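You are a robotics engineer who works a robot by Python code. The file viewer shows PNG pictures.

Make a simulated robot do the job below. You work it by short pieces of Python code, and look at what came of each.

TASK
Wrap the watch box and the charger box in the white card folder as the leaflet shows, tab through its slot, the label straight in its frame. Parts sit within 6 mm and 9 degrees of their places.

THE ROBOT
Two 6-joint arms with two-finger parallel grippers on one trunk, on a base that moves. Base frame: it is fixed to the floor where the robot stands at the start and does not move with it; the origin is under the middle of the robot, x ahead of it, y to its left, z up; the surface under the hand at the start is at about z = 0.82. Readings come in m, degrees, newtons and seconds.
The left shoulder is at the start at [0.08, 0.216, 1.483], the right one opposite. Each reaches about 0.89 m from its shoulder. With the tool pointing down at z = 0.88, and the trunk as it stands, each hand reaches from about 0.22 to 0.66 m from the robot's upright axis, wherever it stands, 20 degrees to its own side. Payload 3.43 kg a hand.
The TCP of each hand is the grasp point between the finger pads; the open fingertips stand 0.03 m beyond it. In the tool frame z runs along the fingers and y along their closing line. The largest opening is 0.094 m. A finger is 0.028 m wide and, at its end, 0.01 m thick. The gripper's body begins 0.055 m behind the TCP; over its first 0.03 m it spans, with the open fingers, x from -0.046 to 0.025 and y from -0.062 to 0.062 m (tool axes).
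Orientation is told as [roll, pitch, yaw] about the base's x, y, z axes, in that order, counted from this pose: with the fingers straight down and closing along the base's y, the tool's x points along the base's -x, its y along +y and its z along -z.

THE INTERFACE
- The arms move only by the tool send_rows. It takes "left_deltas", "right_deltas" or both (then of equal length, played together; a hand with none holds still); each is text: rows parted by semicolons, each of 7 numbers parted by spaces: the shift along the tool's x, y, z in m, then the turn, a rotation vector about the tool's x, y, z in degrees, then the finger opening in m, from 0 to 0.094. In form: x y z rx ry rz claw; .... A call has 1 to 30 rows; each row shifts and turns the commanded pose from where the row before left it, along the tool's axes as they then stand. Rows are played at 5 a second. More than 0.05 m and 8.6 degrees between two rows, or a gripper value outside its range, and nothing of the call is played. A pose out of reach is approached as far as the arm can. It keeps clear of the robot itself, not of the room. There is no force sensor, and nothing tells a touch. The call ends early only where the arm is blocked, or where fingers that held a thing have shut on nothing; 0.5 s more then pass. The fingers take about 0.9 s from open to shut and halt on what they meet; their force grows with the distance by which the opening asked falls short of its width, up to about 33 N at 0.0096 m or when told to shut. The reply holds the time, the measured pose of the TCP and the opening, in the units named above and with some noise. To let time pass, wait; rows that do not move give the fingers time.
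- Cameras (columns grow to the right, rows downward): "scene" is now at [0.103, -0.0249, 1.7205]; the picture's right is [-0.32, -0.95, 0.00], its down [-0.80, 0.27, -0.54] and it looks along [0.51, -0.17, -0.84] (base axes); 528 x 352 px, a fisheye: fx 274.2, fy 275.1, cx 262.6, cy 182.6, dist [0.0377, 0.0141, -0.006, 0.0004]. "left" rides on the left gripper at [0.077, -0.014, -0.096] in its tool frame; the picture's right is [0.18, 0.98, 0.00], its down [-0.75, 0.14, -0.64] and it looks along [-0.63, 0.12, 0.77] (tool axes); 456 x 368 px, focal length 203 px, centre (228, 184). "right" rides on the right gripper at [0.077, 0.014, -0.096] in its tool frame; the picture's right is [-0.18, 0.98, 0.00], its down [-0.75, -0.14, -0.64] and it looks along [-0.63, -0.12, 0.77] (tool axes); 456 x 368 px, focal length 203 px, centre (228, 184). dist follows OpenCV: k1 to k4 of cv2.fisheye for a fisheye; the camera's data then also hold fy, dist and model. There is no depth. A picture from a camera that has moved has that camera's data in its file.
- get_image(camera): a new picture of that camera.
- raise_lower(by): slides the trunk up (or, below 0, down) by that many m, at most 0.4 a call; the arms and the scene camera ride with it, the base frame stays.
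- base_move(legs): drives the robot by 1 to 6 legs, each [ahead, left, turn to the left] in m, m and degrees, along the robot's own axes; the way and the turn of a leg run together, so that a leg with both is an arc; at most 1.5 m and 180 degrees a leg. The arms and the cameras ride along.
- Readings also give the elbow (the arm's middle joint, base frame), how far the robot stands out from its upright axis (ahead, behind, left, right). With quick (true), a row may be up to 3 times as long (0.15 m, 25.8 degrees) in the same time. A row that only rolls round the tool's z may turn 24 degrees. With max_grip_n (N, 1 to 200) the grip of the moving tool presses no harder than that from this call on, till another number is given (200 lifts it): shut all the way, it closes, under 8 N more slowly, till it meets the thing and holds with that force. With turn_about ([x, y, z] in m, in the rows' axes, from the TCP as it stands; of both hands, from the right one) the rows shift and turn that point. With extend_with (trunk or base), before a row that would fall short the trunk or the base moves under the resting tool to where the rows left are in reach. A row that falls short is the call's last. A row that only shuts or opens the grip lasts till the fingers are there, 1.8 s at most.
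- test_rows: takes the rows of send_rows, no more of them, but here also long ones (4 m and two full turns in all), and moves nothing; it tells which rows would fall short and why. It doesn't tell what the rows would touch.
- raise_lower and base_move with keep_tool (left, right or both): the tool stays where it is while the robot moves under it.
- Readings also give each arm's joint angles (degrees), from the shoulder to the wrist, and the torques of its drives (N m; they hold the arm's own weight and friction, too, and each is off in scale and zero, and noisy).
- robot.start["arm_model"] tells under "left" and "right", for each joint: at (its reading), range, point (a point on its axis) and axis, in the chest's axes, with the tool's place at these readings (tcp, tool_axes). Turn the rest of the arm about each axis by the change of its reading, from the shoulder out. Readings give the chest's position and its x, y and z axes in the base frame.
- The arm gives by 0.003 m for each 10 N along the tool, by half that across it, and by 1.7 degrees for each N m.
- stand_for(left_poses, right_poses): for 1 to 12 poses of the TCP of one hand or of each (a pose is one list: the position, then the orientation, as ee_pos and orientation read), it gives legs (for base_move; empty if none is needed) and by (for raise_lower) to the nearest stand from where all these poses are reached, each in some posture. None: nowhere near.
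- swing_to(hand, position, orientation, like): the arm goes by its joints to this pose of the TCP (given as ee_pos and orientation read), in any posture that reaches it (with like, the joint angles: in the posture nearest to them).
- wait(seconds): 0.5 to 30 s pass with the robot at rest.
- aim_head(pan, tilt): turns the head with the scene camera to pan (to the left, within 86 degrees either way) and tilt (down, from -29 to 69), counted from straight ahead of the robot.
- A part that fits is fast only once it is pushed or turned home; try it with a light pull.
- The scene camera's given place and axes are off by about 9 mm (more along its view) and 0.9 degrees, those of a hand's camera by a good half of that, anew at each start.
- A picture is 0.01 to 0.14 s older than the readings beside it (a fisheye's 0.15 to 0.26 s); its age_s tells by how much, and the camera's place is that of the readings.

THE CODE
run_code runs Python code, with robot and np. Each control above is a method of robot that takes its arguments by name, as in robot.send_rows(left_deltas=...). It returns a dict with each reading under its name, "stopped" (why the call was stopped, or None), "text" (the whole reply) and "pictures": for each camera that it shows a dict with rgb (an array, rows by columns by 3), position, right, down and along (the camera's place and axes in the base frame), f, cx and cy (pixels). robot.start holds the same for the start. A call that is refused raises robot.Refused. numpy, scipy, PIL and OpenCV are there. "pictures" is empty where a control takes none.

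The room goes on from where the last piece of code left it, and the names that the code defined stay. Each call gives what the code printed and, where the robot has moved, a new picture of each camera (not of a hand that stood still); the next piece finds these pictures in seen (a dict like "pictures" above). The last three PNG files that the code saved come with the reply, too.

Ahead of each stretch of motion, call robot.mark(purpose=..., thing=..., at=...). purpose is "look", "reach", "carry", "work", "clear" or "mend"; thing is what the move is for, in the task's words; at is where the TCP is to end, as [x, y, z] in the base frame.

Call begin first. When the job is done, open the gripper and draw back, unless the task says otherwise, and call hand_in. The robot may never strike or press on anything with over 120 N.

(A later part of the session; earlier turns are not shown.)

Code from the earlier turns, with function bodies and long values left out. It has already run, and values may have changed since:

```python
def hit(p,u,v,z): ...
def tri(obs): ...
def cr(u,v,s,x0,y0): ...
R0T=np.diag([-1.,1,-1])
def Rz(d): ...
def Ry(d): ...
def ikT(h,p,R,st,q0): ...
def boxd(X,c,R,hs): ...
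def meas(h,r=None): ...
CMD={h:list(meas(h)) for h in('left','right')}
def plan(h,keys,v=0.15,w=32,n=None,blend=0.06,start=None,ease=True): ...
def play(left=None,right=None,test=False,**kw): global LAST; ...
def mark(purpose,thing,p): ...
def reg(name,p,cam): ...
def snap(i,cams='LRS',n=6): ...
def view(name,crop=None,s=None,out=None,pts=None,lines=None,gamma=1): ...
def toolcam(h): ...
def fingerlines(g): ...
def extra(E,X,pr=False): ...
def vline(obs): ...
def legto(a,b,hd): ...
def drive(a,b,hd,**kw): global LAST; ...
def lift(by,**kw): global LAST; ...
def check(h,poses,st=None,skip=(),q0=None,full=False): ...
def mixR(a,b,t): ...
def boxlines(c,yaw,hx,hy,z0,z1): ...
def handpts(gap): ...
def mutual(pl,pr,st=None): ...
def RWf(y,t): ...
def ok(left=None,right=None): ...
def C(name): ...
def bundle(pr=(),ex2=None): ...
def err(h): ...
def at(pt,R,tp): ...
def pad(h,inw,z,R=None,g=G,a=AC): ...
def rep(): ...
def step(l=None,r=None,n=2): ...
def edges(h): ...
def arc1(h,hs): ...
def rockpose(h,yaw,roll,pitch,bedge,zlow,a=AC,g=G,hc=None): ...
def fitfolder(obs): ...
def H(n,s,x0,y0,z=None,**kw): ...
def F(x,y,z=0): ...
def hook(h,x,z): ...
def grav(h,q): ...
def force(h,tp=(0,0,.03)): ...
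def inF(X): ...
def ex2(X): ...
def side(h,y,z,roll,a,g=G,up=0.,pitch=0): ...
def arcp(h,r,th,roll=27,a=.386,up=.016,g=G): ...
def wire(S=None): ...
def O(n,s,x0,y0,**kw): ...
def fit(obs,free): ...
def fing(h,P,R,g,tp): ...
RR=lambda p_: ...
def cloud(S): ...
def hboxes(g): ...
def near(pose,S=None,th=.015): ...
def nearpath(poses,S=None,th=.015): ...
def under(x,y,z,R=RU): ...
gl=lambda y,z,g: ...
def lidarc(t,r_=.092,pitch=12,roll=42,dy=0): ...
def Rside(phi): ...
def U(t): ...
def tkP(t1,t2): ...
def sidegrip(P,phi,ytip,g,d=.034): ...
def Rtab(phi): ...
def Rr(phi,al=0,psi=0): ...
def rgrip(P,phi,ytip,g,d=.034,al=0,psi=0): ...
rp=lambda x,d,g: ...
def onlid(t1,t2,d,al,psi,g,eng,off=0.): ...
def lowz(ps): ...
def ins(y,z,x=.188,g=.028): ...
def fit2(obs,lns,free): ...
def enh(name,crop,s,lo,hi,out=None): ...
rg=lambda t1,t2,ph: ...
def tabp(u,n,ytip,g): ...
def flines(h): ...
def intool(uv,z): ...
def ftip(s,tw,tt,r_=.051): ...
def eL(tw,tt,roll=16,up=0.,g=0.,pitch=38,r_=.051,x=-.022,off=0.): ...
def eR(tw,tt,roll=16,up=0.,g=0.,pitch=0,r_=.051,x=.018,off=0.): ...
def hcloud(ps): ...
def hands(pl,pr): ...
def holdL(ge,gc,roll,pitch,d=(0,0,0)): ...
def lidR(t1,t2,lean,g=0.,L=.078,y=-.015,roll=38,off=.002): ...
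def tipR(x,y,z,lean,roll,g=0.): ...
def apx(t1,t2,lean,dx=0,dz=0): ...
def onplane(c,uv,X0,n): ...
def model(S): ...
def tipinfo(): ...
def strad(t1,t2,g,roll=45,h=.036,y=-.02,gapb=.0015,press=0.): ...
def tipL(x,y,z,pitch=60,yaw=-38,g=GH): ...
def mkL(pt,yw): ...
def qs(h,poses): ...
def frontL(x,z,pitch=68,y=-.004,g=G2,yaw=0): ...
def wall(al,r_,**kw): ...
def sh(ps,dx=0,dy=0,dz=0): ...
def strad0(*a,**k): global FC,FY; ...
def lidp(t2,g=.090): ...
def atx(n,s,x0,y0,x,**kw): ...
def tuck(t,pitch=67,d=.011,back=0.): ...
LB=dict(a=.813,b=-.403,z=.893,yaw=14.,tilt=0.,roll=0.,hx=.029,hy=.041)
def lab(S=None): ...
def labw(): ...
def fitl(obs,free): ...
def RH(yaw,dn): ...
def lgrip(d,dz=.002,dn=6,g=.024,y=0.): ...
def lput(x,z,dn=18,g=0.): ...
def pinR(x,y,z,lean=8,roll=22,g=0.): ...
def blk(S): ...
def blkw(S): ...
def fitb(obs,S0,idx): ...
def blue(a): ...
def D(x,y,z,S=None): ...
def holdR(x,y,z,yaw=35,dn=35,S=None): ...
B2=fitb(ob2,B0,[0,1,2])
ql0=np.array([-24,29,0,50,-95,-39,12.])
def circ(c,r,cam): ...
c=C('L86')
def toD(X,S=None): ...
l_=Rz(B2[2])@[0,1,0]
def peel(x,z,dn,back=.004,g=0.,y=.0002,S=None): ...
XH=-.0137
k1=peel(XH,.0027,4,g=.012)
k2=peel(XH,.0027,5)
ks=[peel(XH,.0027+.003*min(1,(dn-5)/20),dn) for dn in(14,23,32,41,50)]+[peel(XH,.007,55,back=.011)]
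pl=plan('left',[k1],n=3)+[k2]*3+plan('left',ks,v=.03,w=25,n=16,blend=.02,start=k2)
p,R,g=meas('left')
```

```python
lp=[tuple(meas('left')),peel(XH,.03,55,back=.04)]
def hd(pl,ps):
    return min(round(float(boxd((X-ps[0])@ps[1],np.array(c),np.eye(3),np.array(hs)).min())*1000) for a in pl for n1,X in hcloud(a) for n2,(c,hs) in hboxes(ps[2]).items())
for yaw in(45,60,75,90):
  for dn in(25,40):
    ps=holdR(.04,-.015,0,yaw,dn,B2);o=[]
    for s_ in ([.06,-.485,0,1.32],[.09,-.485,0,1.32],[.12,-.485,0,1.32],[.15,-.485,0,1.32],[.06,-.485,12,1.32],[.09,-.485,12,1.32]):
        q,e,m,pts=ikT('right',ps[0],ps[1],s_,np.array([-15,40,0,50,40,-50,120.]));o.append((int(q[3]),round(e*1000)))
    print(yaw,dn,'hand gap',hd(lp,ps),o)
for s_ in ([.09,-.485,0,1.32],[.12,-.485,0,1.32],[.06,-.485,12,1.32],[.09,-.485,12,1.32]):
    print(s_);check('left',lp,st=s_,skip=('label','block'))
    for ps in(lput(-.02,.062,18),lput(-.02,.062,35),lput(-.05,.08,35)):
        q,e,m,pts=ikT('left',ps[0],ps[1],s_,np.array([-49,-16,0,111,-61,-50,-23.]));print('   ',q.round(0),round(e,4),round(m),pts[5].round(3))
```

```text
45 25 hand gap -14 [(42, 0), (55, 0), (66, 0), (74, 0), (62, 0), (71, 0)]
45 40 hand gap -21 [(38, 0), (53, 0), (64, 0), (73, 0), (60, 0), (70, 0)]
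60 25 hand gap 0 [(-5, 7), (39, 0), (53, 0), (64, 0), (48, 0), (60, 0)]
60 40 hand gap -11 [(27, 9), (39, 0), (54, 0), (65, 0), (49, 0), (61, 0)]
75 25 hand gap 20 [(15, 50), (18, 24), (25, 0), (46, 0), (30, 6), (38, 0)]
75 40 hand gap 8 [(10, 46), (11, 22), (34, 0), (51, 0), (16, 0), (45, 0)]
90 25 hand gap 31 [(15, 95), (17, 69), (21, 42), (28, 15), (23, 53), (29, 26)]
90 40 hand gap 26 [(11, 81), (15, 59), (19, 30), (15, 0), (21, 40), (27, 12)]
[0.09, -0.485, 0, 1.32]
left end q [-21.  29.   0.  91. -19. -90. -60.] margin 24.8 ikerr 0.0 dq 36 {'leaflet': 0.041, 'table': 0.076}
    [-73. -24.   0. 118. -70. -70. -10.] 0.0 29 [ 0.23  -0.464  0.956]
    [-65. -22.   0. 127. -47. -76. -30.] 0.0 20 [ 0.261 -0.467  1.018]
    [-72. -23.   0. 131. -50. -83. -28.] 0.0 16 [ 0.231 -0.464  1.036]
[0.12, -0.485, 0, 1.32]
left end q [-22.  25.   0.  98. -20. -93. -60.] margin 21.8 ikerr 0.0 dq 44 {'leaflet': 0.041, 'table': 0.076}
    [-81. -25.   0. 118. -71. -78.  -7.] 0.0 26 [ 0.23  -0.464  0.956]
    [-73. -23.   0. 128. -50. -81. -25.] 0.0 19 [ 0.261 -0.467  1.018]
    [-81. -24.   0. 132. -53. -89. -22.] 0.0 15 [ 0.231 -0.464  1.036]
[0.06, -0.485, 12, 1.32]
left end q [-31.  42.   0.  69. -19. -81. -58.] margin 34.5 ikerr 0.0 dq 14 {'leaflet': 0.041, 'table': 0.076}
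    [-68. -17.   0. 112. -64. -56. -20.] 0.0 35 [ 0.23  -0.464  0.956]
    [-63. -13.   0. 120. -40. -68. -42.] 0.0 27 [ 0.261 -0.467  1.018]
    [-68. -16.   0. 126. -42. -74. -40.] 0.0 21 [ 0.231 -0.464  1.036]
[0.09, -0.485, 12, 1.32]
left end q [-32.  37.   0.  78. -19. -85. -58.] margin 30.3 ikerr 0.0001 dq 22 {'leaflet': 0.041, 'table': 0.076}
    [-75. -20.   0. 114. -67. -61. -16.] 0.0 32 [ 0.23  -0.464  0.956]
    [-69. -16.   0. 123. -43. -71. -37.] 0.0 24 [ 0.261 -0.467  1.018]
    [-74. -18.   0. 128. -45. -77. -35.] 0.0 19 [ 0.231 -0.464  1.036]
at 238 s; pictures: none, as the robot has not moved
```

```python
def holdR(x,y,z,yaw=35,dn=35,S=None,roll=0):
    R=Rz(yaw)@Ry(-90+dn)@Rz(180+roll)@R0T
    cs=np.array([[sx*.013,sy*.009,.029] for sx in(-1,1) for sy in(-1,1)]);zs=(cs@R.T)[:,2];tp=cs[zs<zs.min()+1e-4].mean(0)
    return (at(D(x,y,z,S),R,tp),R,0.)
for x,y in((.04,-.015),(.05,-.025)):
 for yaw,dn in((65,30),(75,30),(75,40),(82,35)):
  for roll in(0,-45,-90):
    ps=holdR(x,y,0,yaw,dn,B2,roll);o=[]
    for s_ in ([.13,-.46,0,1.32],[.15,-.46,0,1.32],[.10,-.46,10,1.32]):
        q,e,m,pts=ikT('right',ps[0],ps[1],s_,np.array([-15,40,0,50,50,-50,110.-roll]));o.append((int(q[3]),int(q[6]),round(m),round(e*1000)))
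    print(x,y,yaw,dn,roll,'cam dir',ps[1][:,0].round(1),'hand gap',hd(lp,ps),o)
```

```text
0.04 -0.015 65 30 0 cam dir [0.2 0.5 0.9] hand gap 2 [(55, 110, 53, 0), (62, 113, 51, 0), (58, 110, 51, 0)]
0.04 -0.015 65 30 -45 cam dir [0.8 0.  0.6] hand gap 3 [(54, 154, 17, 0), (62, 158, 14, 0), (58, 155, 17, 0)]
0.04 -0.015 65 30 -90 cam dir [ 0.9 -0.4 -0. ] hand gap 15 [(55, 199, -28, 0), (62, 202, -31, 0), (58, 199, -28, 0)]
0.04 -0.015 75 30 0 cam dir [0.1 0.5 0.9] hand gap 13 [(40, 96, 39, 0), (51, 101, 45, 0), (45, 98, 43, 0)]
0.04 -0.015 75 30 -45 cam dir [0.8 0.2 0.6] hand gap 17 [(39, 141, 30, 0), (50, 146, 26, 0), (44, 142, 29, 0)]
0.04 -0.015 75 30 -90 cam dir [ 1.  -0.3 -0. ] hand gap 28 [(40, 186, -14, 0), (50, 190, -19, 0), (44, 187, -15, 0)]
0.04 -0.015 75 40 0 cam dir [0.2 0.6 0.8] hand gap 8 [(43, 105, 42, 0), (53, 109, 41, 0), (48, 106, 41, 0)]
0.04 -0.015 75 40 -45 cam dir [0.8 0.3 0.5] hand gap 11 [(42, 150, 21, 0), (52, 154, 18, 0), (47, 151, 21, 0)]
0.04 -0.015 75 40 -90 cam dir [ 1.  -0.3 -0. ] hand gap 21 [(43, 195, -24, 0), (53, 199, -27, 0), (48, 196, -24, 0)]
0.04 -0.015 82 35 0 cam dir [0.1 0.6 0.8] hand gap 19 [(25, 89, 24, 0), (41, 96, 40, 0), (33, 92, 32, 0)]
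0.04 -0.015 82 35 -45 cam dir [0.8 0.3 0.6] hand gap 20 [(22, 133, 20, 0), (40, 141, 30, 0), (32, 137, 30, 0)]
0.04 -0.015 82 35 -90 cam dir [ 1.  -0.1 -0. ] hand gap 32 [(24, 178, -7, 0), (41, 186, -14, 0), (33, 181, -10, 0)]
0.05 -0.025 65 30 0 cam dir [0.2 0.5 0.9] hand gap 11 [(50, 107, 49, 0), (58, 111, 52, 0), (54, 108, 51, 0)]
0.05 -0.025 65 30 -45 cam dir [0.8 0.  0.6] hand gap 14 [(49, 152, 20, 0), (58, 155, 16, 0), (53, 152, 19, 0)]
0.05 -0.025 65 30 -90 cam dir [ 0.9 -0.4 -0. ] hand gap 26 [(50, 197, -25, 0), (58, 200, -28, 0), (54, 197, -25, 0)]
0.05 -0.025 75 30 0 cam dir [0.1 0.5 0.9] hand gap 26 [(32, 92, 31, 0), (45, 98, 44, 0), (38, 94, 37, 0)]
0.05 -0.025 75 30 -45 cam dir [0.8 0.2 0.6] hand gap 28 [(30, 137, 29, 0), (44, 143, 28, 0), (37, 139, 33, 0)]
0.05 -0.025 75 30 -90 cam dir [ 1.  -0.3 -0. ] hand gap 41 [(31, 182, -10, 0), (45, 188, -16, 0), (37, 184, -12, 0)]
0.05 -0.025 75 40 0 cam dir [0.2 0.6 0.8] hand gap 19 [(36, 102, 35, 0), (48, 107, 42, 0), (42, 103, 40, 0)]
0.05 -0.025 75 40 -45 cam dir [0.8 0.3 0.5] hand gap 23 [(34, 147, 25, 0), (47, 152, 20, 0), (40, 148, 24, 0)]
0.05 -0.025 75 40 -90 cam dir [ 1.  -0.3 -0. ] hand gap 33 [(36, 192, -20, 0), (48, 196, -25, 0), (42, 193, -21, 0)]
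0.05 -0.025 82 35 0 cam dir [0.1 0.6 0.8] hand gap 32 [(-5, 75, -7, 5), (34, 93, 32, 0), (20, 86, 18, 0)]
0.05 -0.025 82 35 -45 cam dir [0.8 0.3 0.6] hand gap 33 [(14, 130, 13, 14), (32, 137, 30, 0), (11, 127, 9, 0)]
0.05 -0.025 82 35 -90 cam dir [ 1.  -0.1 -0. ] hand gap 45 [(-5, 164, -7, 6), (33, 182, -11, 0), (17, 174, -3, 0)]
at 238 s; pictures: none, as the robot has not moved
```

```python
hp=holdR(.048,-.022,0,77,32,B2)
mark('reach','label dispenser',hp[0])
drive(.15,-.472,0.,keep_tool='left');rep()
snap(88,'LRS',8)
view('L88',crop=(130,170,330,340),s=5,gamma=.7,lines=blkw(B2),out='a.png'); view('R88',s=2,lines=blkw(B2),out='b.png')
```

```text
left T [ 0.7704 -0.4145  0.9315] [ 34.2  -0.1 -75.6] gap 0.0002 err mm [0. 0. 0.] deg 0.0 q [-23.3, 20.5, 0.0, 95.4, -20.1, -87.8, -56.5] tau [1.28, 22.57, 0.89, 9.72, -1.04, 2.24, -0.07]
right T [ 0.6452 -0.5835  0.9326] [  9.5  31.6 -89.5] gap 0.0002 err mm [0. 0. 0.] deg 0.0 q [-0.1, 8.4, 0.0, 113.6, 33.0, -107.9, 106.6] tau [-0.42, 11.16, 0.08, 6.69, 0.56, 0.43, -0.08]
stand [ 0.152 -0.475 -0.07   1.323] t 241.9 stopped None
[0.646, 0.391, 0.364, 0.355]
left pad [ 0.7868 -0.4103  0.9067] push [4.5 0.1 7.6]
right pad [ 0.6499 -0.568   0.9074] push [-0.8 -1.2  2.6]
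L88 scale 5 origin 130 170
R88 scale 2 origin 0 0
at 242 s; pictures: scene, right, left, a.png, b.png
```

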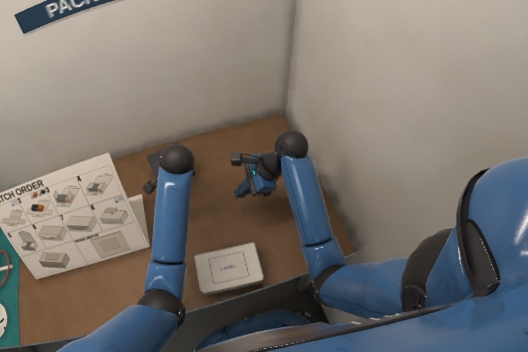

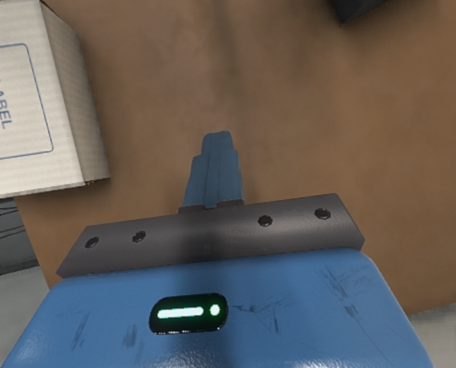

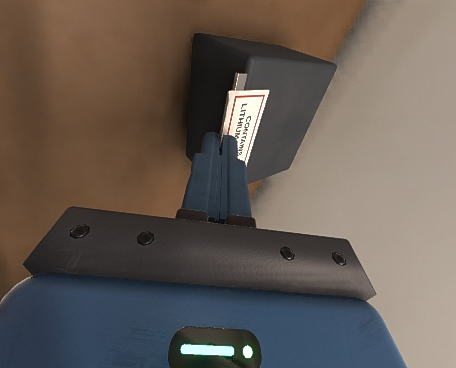

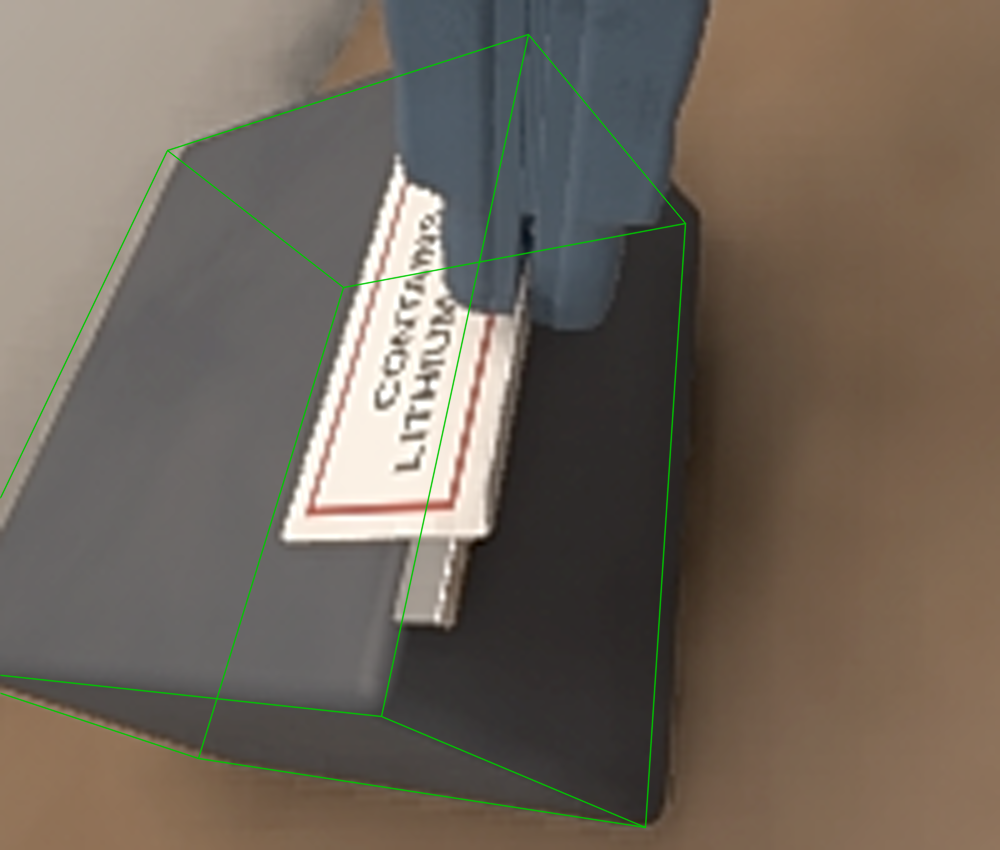

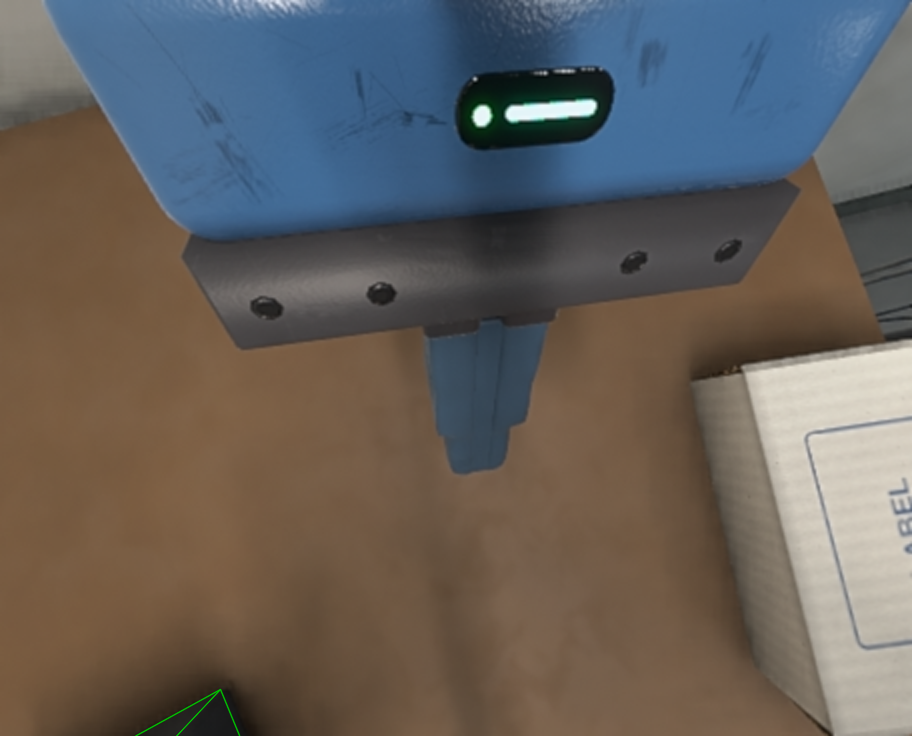

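```python
h1=holdR(.04,-.085,.04,76,38,B2);h2=holdR(.048,-.022,.016,77,32,B2)
pr=plan('right',[h1,h2],v=.16,w=30,blend=.1)
check('right',pr);hands([tuple(CMD['left'])],pr);mutual([tuple(CMD['left'])],pr)
if ok(right=pr+[holdR(.048,-.022,-.02,77,32,B2)]):
    play(right=pr);rep();snap(89,'LR',8)
    view('L89',crop=(130,170,330,340),s=5,gamma=.7,lines=blkw(B2),out='a.png'); view('R89',crop=(170,160,370,340),s=5,out='b.png')
```

```text
right end q [ -9.  42.   0.  48.  56. -72. 102.] margin 8.4 ikerr 0.0 dq 9 {'block': 0.015, 'label': 0.013}
hands (23, 'blk', 'body', 10) end (23, 'blk', 'body', 10)
between arms 0.023 at 10 of 11
every row is in reach
right T [ 0.8527 -0.4339  0.9361] [   0.1   57.8 -102.9] gap 0.0002 err mm [-0.6 -2.   0.9] deg 0.2 q [-8.7, 42.0, 0.0, 48.9, 55.7, -72.3, 102.6] tau [-0.75, 19.99, -0.18, 7.07, 0.8, 0.27, -0.12]
stand [ 0.154 -0.476 -0.07   1.323] t 244.6 stopped None
left pad [ 0.7852 -0.4114  0.9041] push [4.1 0.1 7.9]
right pad [ 0.8583 -0.4091  0.9201] push [-0.2  0.1 -0.3]
L89 scale 5 origin 130 170
R89 scale 5 origin 170 160
at 245 s; pictures: scene, right, a.png, b.png
```

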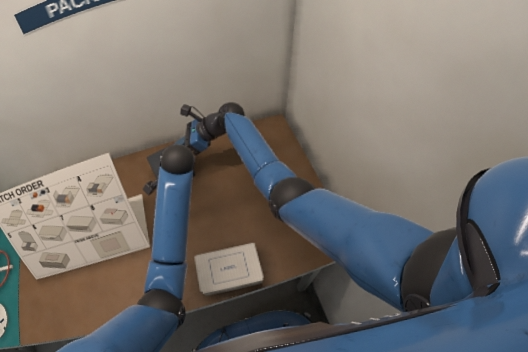

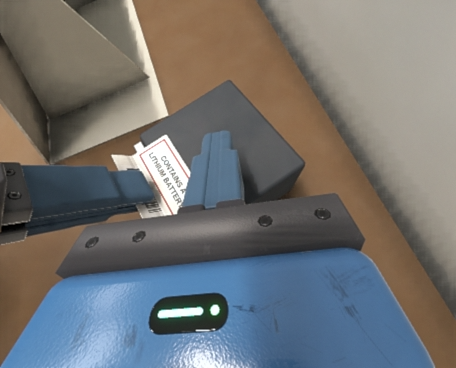

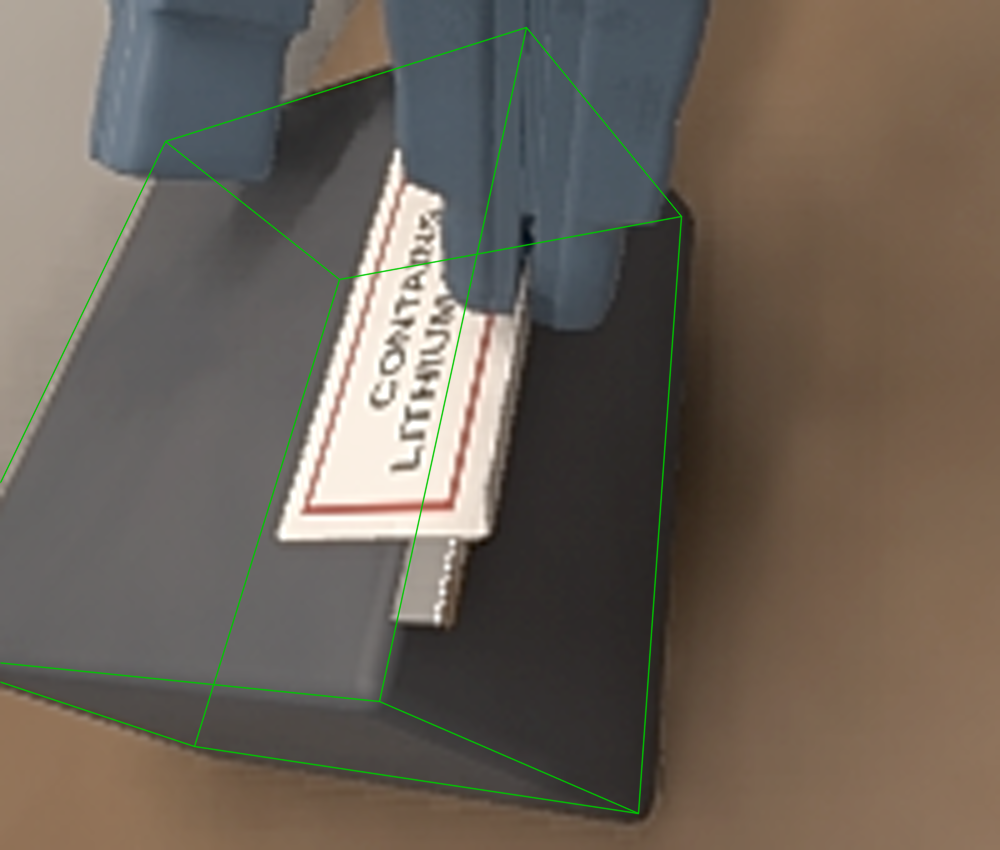

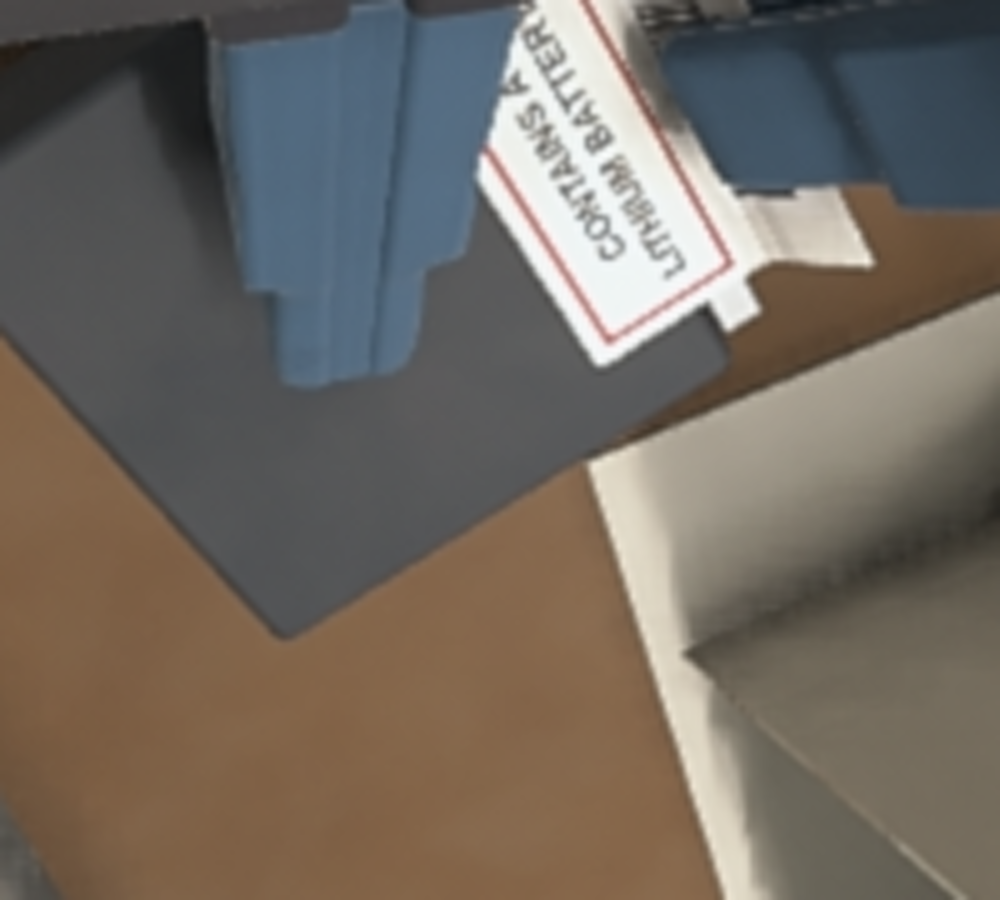

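```python
hp=holdR(.046,-.022,-.018,77,32,B2)
pr=plan('right',[hp],n=6)
l0=tuple(CMD['left'])
def shD(ps,dx,dz,dy=0): return (ps[0]+Rz(B2[2])@[dx,dy,dz],ps[1],ps[2])
pl=[l0]*5+plan('left',[shD(l0,-.007,.006)],n=4)
mark('work','label',pl[-1][0])
play(pl,pr);rep();snap(90,'LR',8)
p,R,g=meas('left');print('tip',toD(p+R@[0,0,.03]).round(4))
view('L90',crop=(130,170,330,340),s=5,gamma=.7,lines=blkw(B2),out='a.png'); view('R90',crop=(200,140,400,320),s=5,out='b.png')
```

```text
left T [ 0.7673 -0.4156  0.9252] [ 33.3  -0.2 -75.6] gap 0.0002 err mm [  3.7   0.7 -12.3] deg 0.9 q [-23.3, 20.2, 0.0, 95.1, -19.7, -88.0, -56.3] tau [-1.24, 28.8, 0.57, 16.6, -2.07, 1.7, -0.04]
right T [ 0.8556 -0.4329  0.9219] [   1.7   60.2 -101.6] gap 0.0002 err mm [ 4.1 -0.5 20.7] deg 2.4 q [-8.4, 42.8, 0.0, 43.5, 59.4, -69.2, 96.9] tau [0.01, -2.24, -0.28, -6.72, -5.33, -0.45, -0.15]
stand [ 0.154 -0.476 -0.07   1.323] t 246.5 stopped None
left pad [ 0.7834 -0.4115  0.9002] push [-9.3  1.1 28.1]
right pad [ 0.8616 -0.4076  0.907 ] push [  1.    0.5 -34.3]
tip [-0.0228  0.      0.0073]
L90 scale 5 origin 130 170
R90 scale 5 origin 200 140
at 246 s; pictures: scene, right, left, a.png, b.png
```

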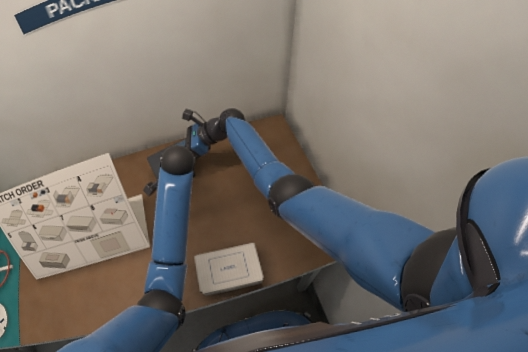

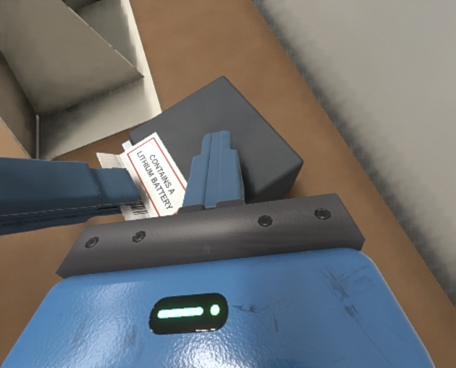

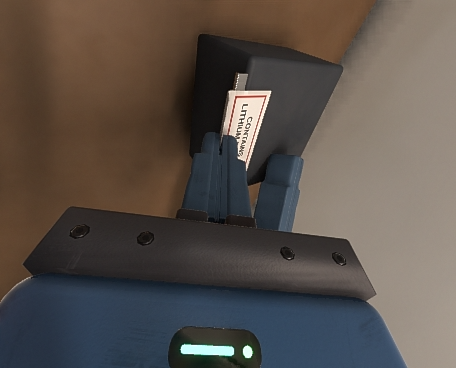

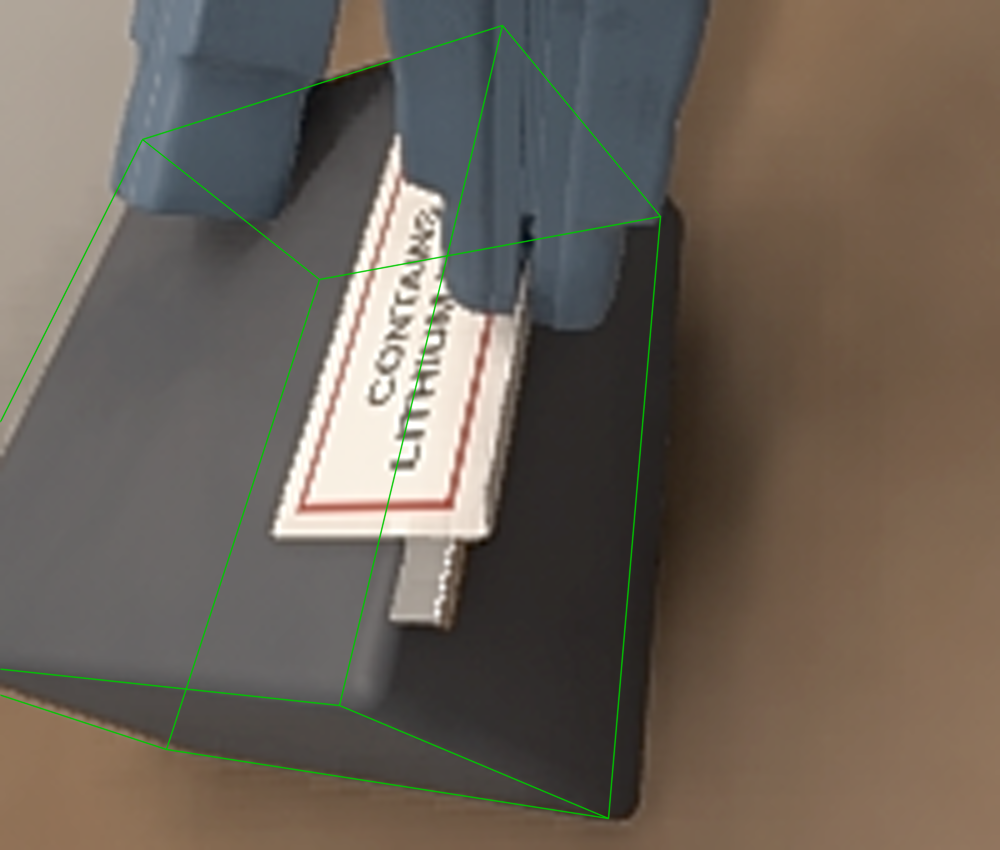

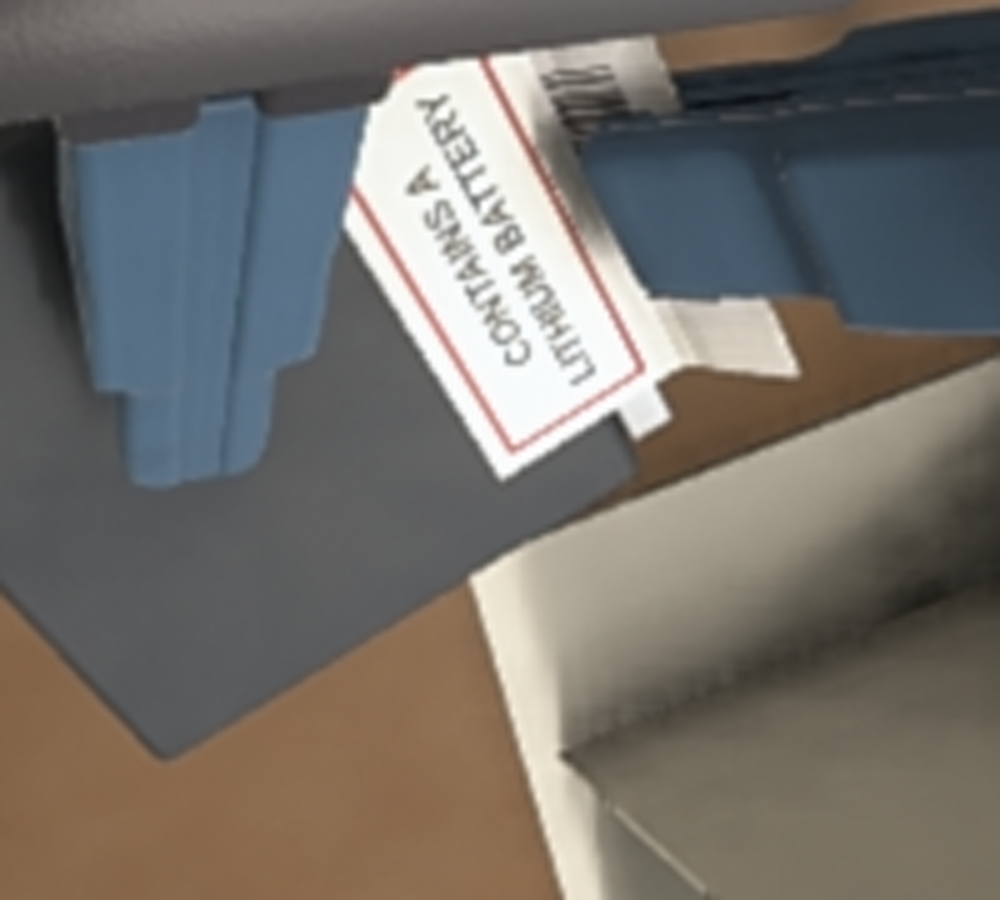

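```python
view('R90',crop=(255,135,375,255),s=9,out='a.png',gamma=1.3)
cR,cL=C('R90'),C('L90')
for nm,ur,ul in(('BL',(503,482),(272,535)),('redBL',(513,451),(299,510)),('redFL',(644,370),(454,505)),('lipF',(670,418),(440,620)),('lipB',(637,440),(390,620))):
    X,e=tri([(cR,*cr(*ur,5,200,140)),(cL,*cr(*ul,5,130,170))]);print(nm,toD(X).round(4),e)
for nm,ur in(('BL',(503,482)),('redBL',(513,451)),('redFL',(644,370)),('lipF',(670,418)),('lipB',(637,440)),('bend0',(655,385)),('rightedge',(415,62)),('rightbend',(520,50))): print(nm,toD(hit(cR,*cr(*ur,5,200,140),.8945)).round(4))
yl=toD(hit(cR,*cr(503,482,5,200,140),.8945))[1]
for nm,ur,y in(('FL',(802,378),yl),('b1',(695,366),yl),('FR',(658,38),yl-.08)): print(nm,toD(onplane(cR,cr(*ur,5,200,140),D(0,y,0,B2),l_)).round(4))
for dn in(65,75,90): print(dn,hd([peel(XH,.003,dn)],tuple(meas('right'))))
```

```text
R90 scale 9 origin 255 135
BL [0.0186 0.04   0.0033] [array([ 0.1, -1.1]), array([-1.3,  0.6])]
redBL [0.0144 0.0362 0.0029] [array([ 0. , -0.5]), array([-0.6,  0.3])]
redFL [-0.0128  0.0363  0.0026] [array([ 0.2, -1.1]), array([-1.3,  0.8])]
lipF [-0.0132  0.0497  0.0015] [array([ 0.2, -1.1]), array([-1.4,  0.8])]
lipB [-0.0059  0.0499  0.0018] [array([ 0.1, -0.8]), array([-1. ,  0.5])]
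BL [0.019  0.0425 0.0017]
redBL [0.0145 0.0377 0.0017]
redFL [-0.0124  0.038   0.0017]
lipF [-0.0126  0.0505  0.0017]
lipB [-0.0055  0.0508  0.0017]
bend0 [-0.0129  0.0422  0.0017]
rightedge [-0.0036 -0.0354  0.0017]
rightbend [-0.0184 -0.0273  0.0017]
FL [-0.0294  0.0425  0.0174]
b1 [-0.0203  0.0425  0.0027]
FR [-0.0189 -0.0375  0.0418]
65 16
75 11
90 -1
at 246 s; pictures: a.png
```

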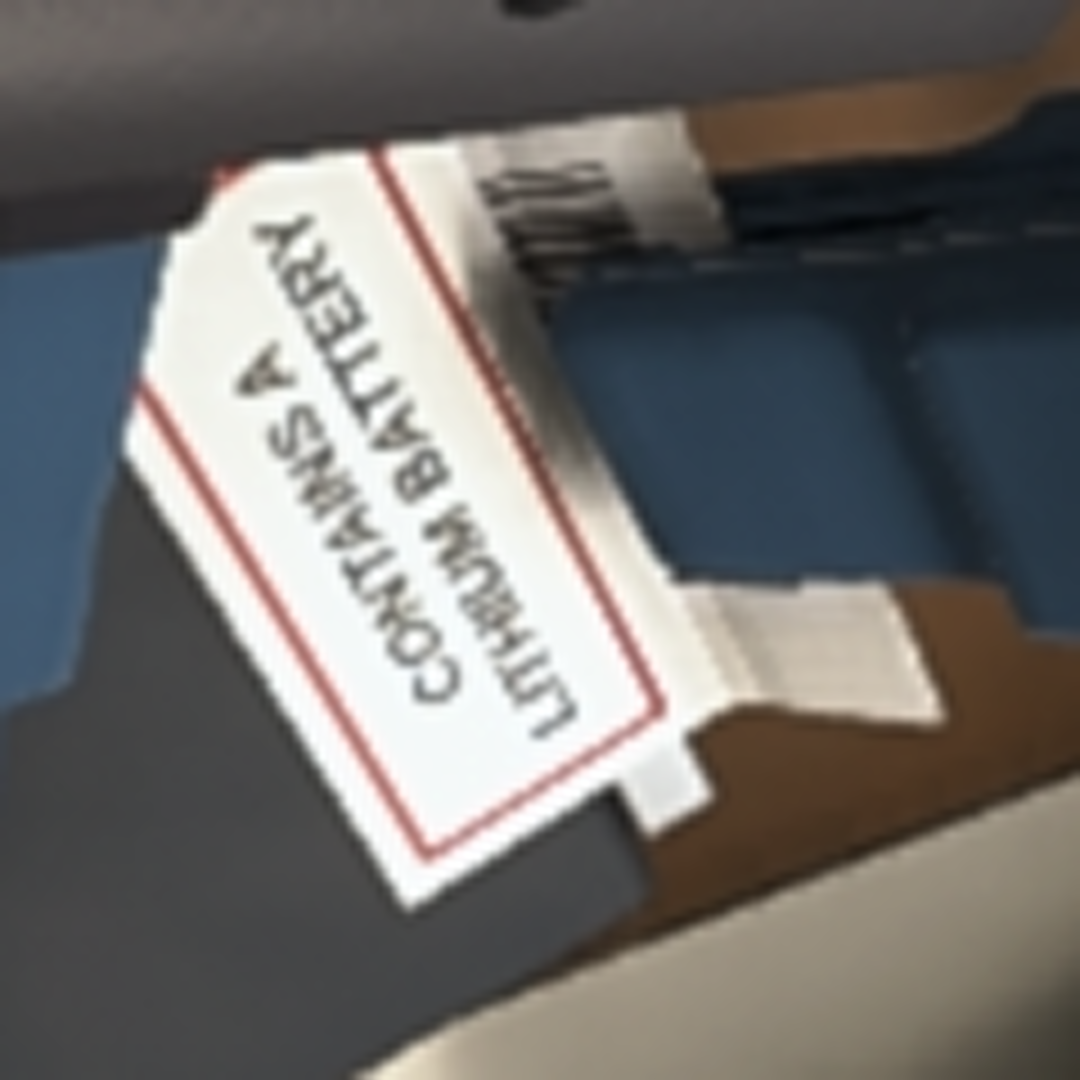

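```python
B2[:2]+=(Rz(B2[2])@[-.005,.001,0])[:2]
p,R,g=meas('left');print('hinge est',toD(p+R@[0,0,.03+.006]).round(4),'cmd',toD(CMD['left'][0]+CMD['left'][1]@[0,0,.036]).round(4))
p,R,g=meas('right');print('r contact',toD(p+R@[-.013,0,.029]).round(4))
for dn in(75,90,105,120):
    lp=[peel(XH,.003,dn,.006),peel(XH,.003,dn,.04)]
    print(dn,[(x,y,yaw,d,ro,hd(lp,holdR(x,y,0,yaw,d,B2,ro))) for x,y,yaw,d,ro in((.054,-.022,77,15,0),(.054,-.022,80,15,-45),(.054,-.022,80,20,-60),(.07,-.045,80,15,0),(.07,-.045,80,15,-45))])
    check('left',lp,skip=('label','block'))
for a in((.054,-.022,80,15,-45),(.07,-.045,80,15,0),(.07,-.045,80,15,-45)):
    check('right',[holdR(a[0],a[1],0,a[2],a[3],B2,a[4])],skip=('label','block'))
```

```text
hinge est [-0.0145 -0.001   0.0023] cmd [-0.0177 -0.0007  0.0149]
r contact [ 0.0557 -0.0238  0.0034]
75 [(0.054, -0.022, 77, 15, 0, 34), (0.054, -0.022, 80, 15, -45, 36), (0.054, -0.022, 80, 20, -60, 38), (0.07, -0.045, 80, 15, 0, 62), (0.07, -0.045, 80, 15, -45, 60)]
left end q [ -19.   31.    0.   89.   -9. -108.  -60.] margin 7.3 ikerr 0.0 dq 14 {'leaflet': 0.03}
90 [(0.054, -0.022, 77, 15, 0, 29), (0.054, -0.022, 80, 15, -45, 28), (0.054, -0.022, 80, 20, -60, 33), (0.07, -0.045, 80, 15, 0, 55), (0.07, -0.045, 80, 15, -45, 54)]
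left end q [ -15.   41.    0.   73.    0. -114.  -60.] margin 1.0 ikerr 0.0 dq 26 {'leaflet': 0.022}
105 [(0.054, -0.022, 77, 15, 0, 21), (0.054, -0.022, 80, 15, -45, 22), (0.054, -0.022, 80, 20, -60, 26), (0.07, -0.045, 80, 15, 0, 48), (0.07, -0.045, 80, 15, -45, 47)]
left end q [ -12.   54.    0.   46.    7. -113.  -61.] margin 1.6 ikerr 0.0 dq 50 {'leaflet': 0.032}
120 [(0.054, -0.022, 77, 15, 0, 12), (0.054, -0.022, 80, 15, -45, 15), (0.054, -0.022, 80, 20, -60, 17), (0.07, -0.045, 80, 15, 0, 34), (0.07, -0.045, 80, 15, -45, 31)]
left end q [  -9.   63.    0.   25.   12. -115.  -64.] margin -0.1 ikerr 0.0378 dq 70 {'leaflet': 0.048, 'table': 0.077, 'back': 0.049}
right end q [ -6.  52.   0.  15.  82. -70. 116.] margin 13.0 ikerr 0.0117 dq 28 {'table': 0.056}
right end q [ -4.  58.   0.   4.  83. -70.  65.] margin 1.5 ikerr 0.0218 dq 40 {'table': 0.065}
right end q [ -4.  58.   0.   4.  82. -70. 110.] margin 1.5 ikerr 0.0229 dq 40 {'table': 0.056, 'back': 0.059}
at 246 s; pictures: none, as the robot has not moved
```

```python
hp=holdR(.052,-.023,-.008,77,20,B2)
pr=plan('right',[holdR(.051,-.023,-.010,77,29,B2),hp],n=6)
ks=[peel(XH-.002,.007,58,.006,y=-.001)]+[peel(XH-.001,.007,dn,.006,y=-.001) for dn in(66,74,82)]+[peel(XH,.009,92,.006,y=-.001)]
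pl=plan('left',ks,v=.02,w=20,n=12,blend=.02)
check('left',pl,skip=('label','block'));check('right',pr,skip=('label','block'));hands(pl,[shD(p_,0,.01) for p_ in pr]);mutual(pl,pr)
if ok(pl,pr):
    play(pl,pr);rep();snap(91,'LR',8)
    p,R,g=meas('left');print('hinge',toD(p+R@[0,0,.036]).round(4))
    view('L91',crop=(130,170,330,340),s=5,gamma=.7,lines=blkw(B2),out='a.png'); view('R91',crop=(200,140,400,320),s=5,out='b.png')
```

```text
left end q [ -15.   41.    0.   67.    1. -110.  -60.] margin 4.6 ikerr 0.0 dq 4 {'leaflet': 0.026}
right end q [ -7.  44.   0.  32.  74. -67.  83.] margin 30.4 ikerr 0.0 dq 4 {'table': 0.056}
hands (17, 'blk', 'cam', 9) end (17, 'blk', 'cam', 11)
between arms 0.03 at 11 of 12
every row is in reach
left T [ 0.7879 -0.4101  0.9337] [ -2.    0.1 -75.7] gap 0.0002 err mm [-0.5  0.1 -4.1] deg 0.3 q [-14.8, 41.5, 0.0, 66.3, 1.0, -109.7, -60.4] tau [0.15, 32.41, 0.45, 11.27, 0.34, -0.45, -0.08]
right T [ 0.8518 -0.4377  0.918 ] [   1.7   71.1 -101.6] gap 0.0002 err mm [ 0.6 -0.5 11.1] deg 1.3 q [-6.5, 43.1, 0.0, 35.6, 74.0, -67.8, 84.6] tau [-0.48, 11.43, 0.2, 0.76, -1.99, 0.31, -0.1]
stand [ 0.154 -0.476 -0.076  1.323] t 249.2 stopped None
left pad [ 0.787  -0.4103  0.9037] push [-1.5 -0.2 18.1]
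right pad [ 0.8583 -0.4101  0.9083] push [  0.    0.4 -15. ]
hinge [-0.0142 -0.0007  0.0049]
L91 scale 5 origin 130 170
R91 scale 5 origin 200 140
at 249 s; pictures: scene, right, left, a.png, b.png
```

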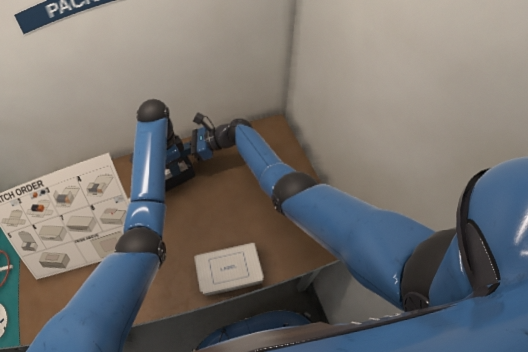

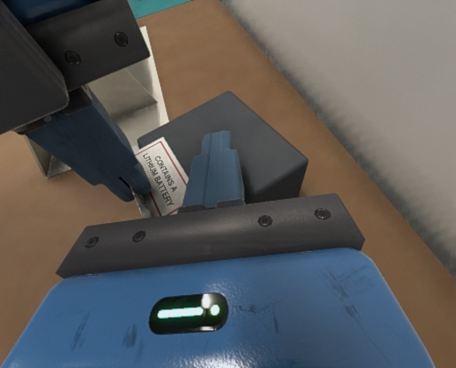

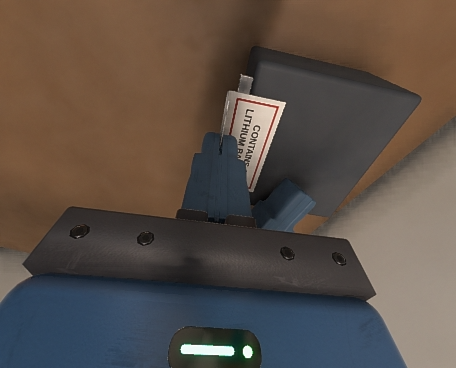

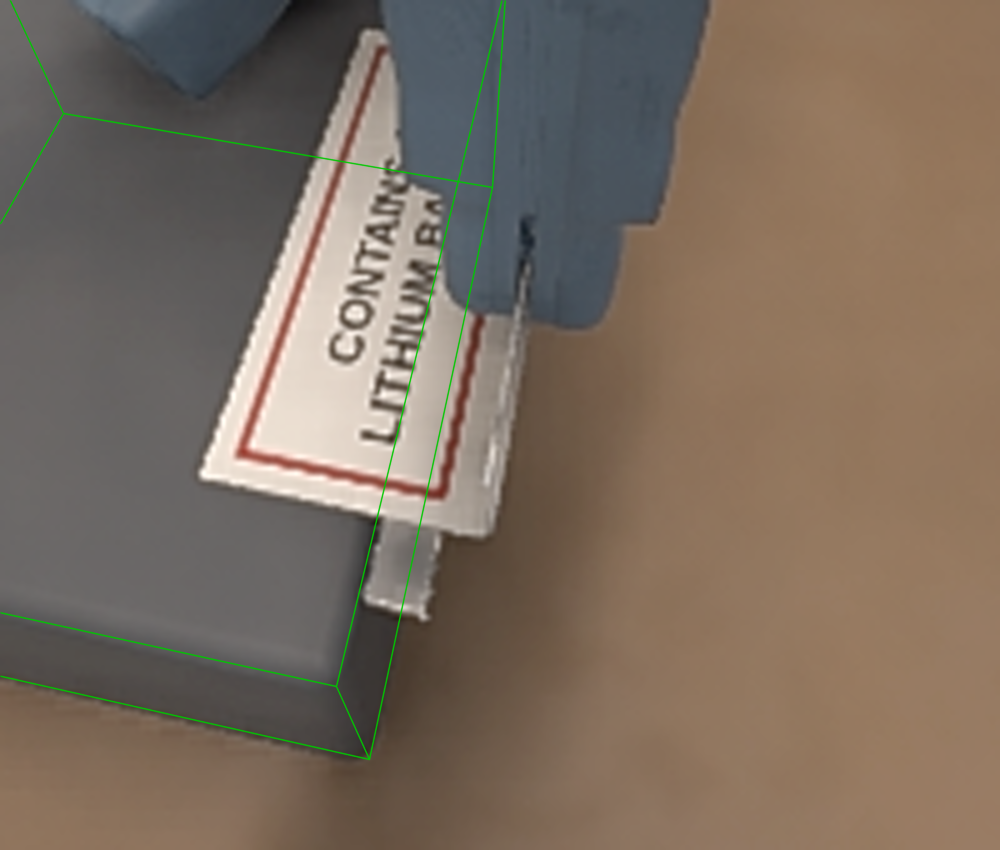

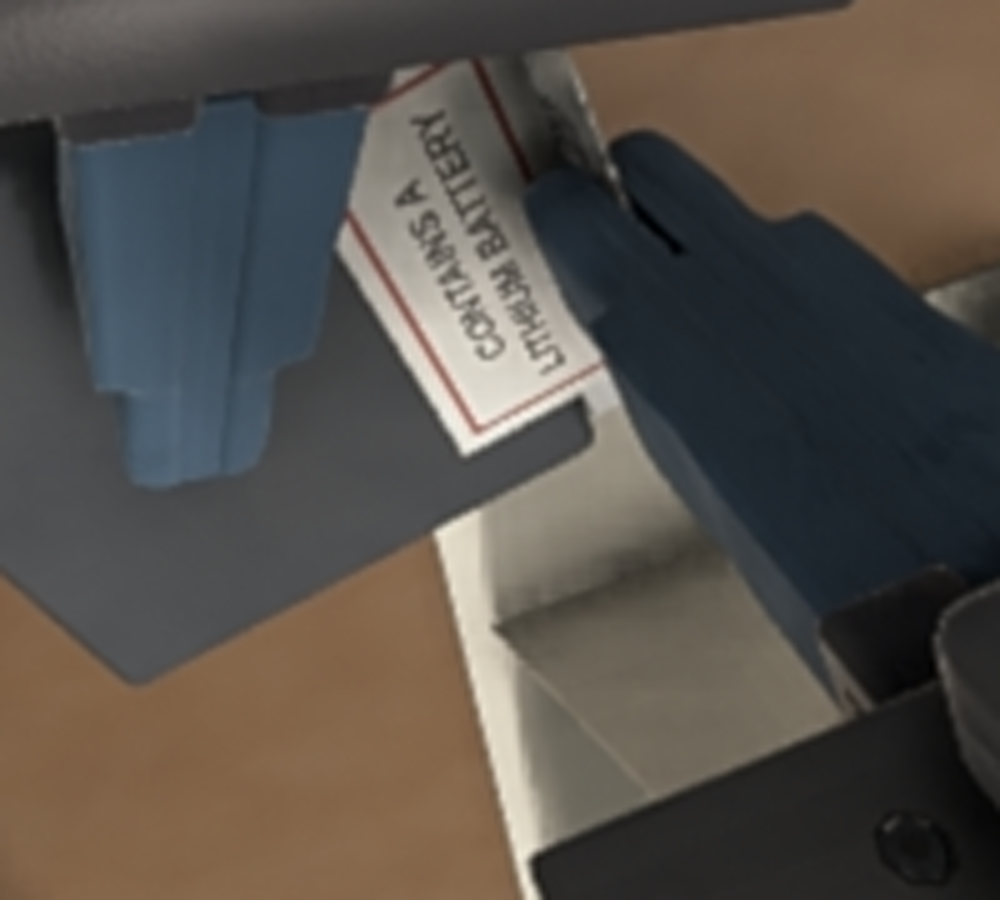

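```python
XH=-.0143
ks=[peel(XH,.004,85,.006,y=-.0008)]+[peel(XH,.003,dn,.006,y=-.0008) for dn in(75,65,55,45,35,25,16,7)]
pl=plan('left',ks,v=.05,w=32,n=14,blend=.02)
ko=peel(XH,.003,7,.006,g=.012,y=-.0008);kd=peel(XH,.003,7,-.005,g=.012,y=-.0008)
pl+=[ko]*3+plan('left',[kd],n=3,start=ko)
check('left',pl,skip=('label','block'));hands(pl,[tuple(meas('right'))]);mutual(pl,[tuple(meas('right'))])
if ok(pl):
    mark('mend','label',kd[0])
    play(pl);rep();snap(92,'LR',8)
    p,R,g=meas('left');print('tip',toD(p+R@[0,0,.03]).round(4))
    view('L92',crop=(180,170,340,360),s=5,gamma=.6,out='a.png'); view('R92',crop=(240,120,400,280),s=6,out='b.png')
```

```text
left end q [-32.   6.   0.  83. -81. -47.  -5.] margin 5.7 ikerr 0.0001 dq 11 {'leaflet': 0.026, 'table': 0.031, 'box': 0.018}
hands (20, 'blk', 'cam', 0) end (39, 'tip+', 'fin-', 19)
between arms 0.029 at 0 of 20
every row is in reach
left T [ 0.7603 -0.4175  0.8989] [ 83.   -0.2 -75.3] gap 0.0122 err mm [-2.3 -0.8  0.1] deg 0.2 q [-32.0, 6.4, 0.0, 82.5, -81.4, -47.0, -4.9] tau [0.56, 12.48, 0.8, 6.57, -0.78, 0.08, -0.07]
stand [ 0.15  -0.475 -0.07   1.323] t 254.4 stopped None
left pad [ 0.7898 -0.4097  0.9013] push [ 0.5  0.3 -0.5]
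right pad [ 0.856  -0.4097  0.9073] push [ -0.1  -0.3 -12.2]
tip [-0.0117 -0.0009  0.0024]
L92 scale 5 origin 180 170
R92 scale 6 origin 240 120
at 254 s; pictures: scene, left, a.png, b.png
```

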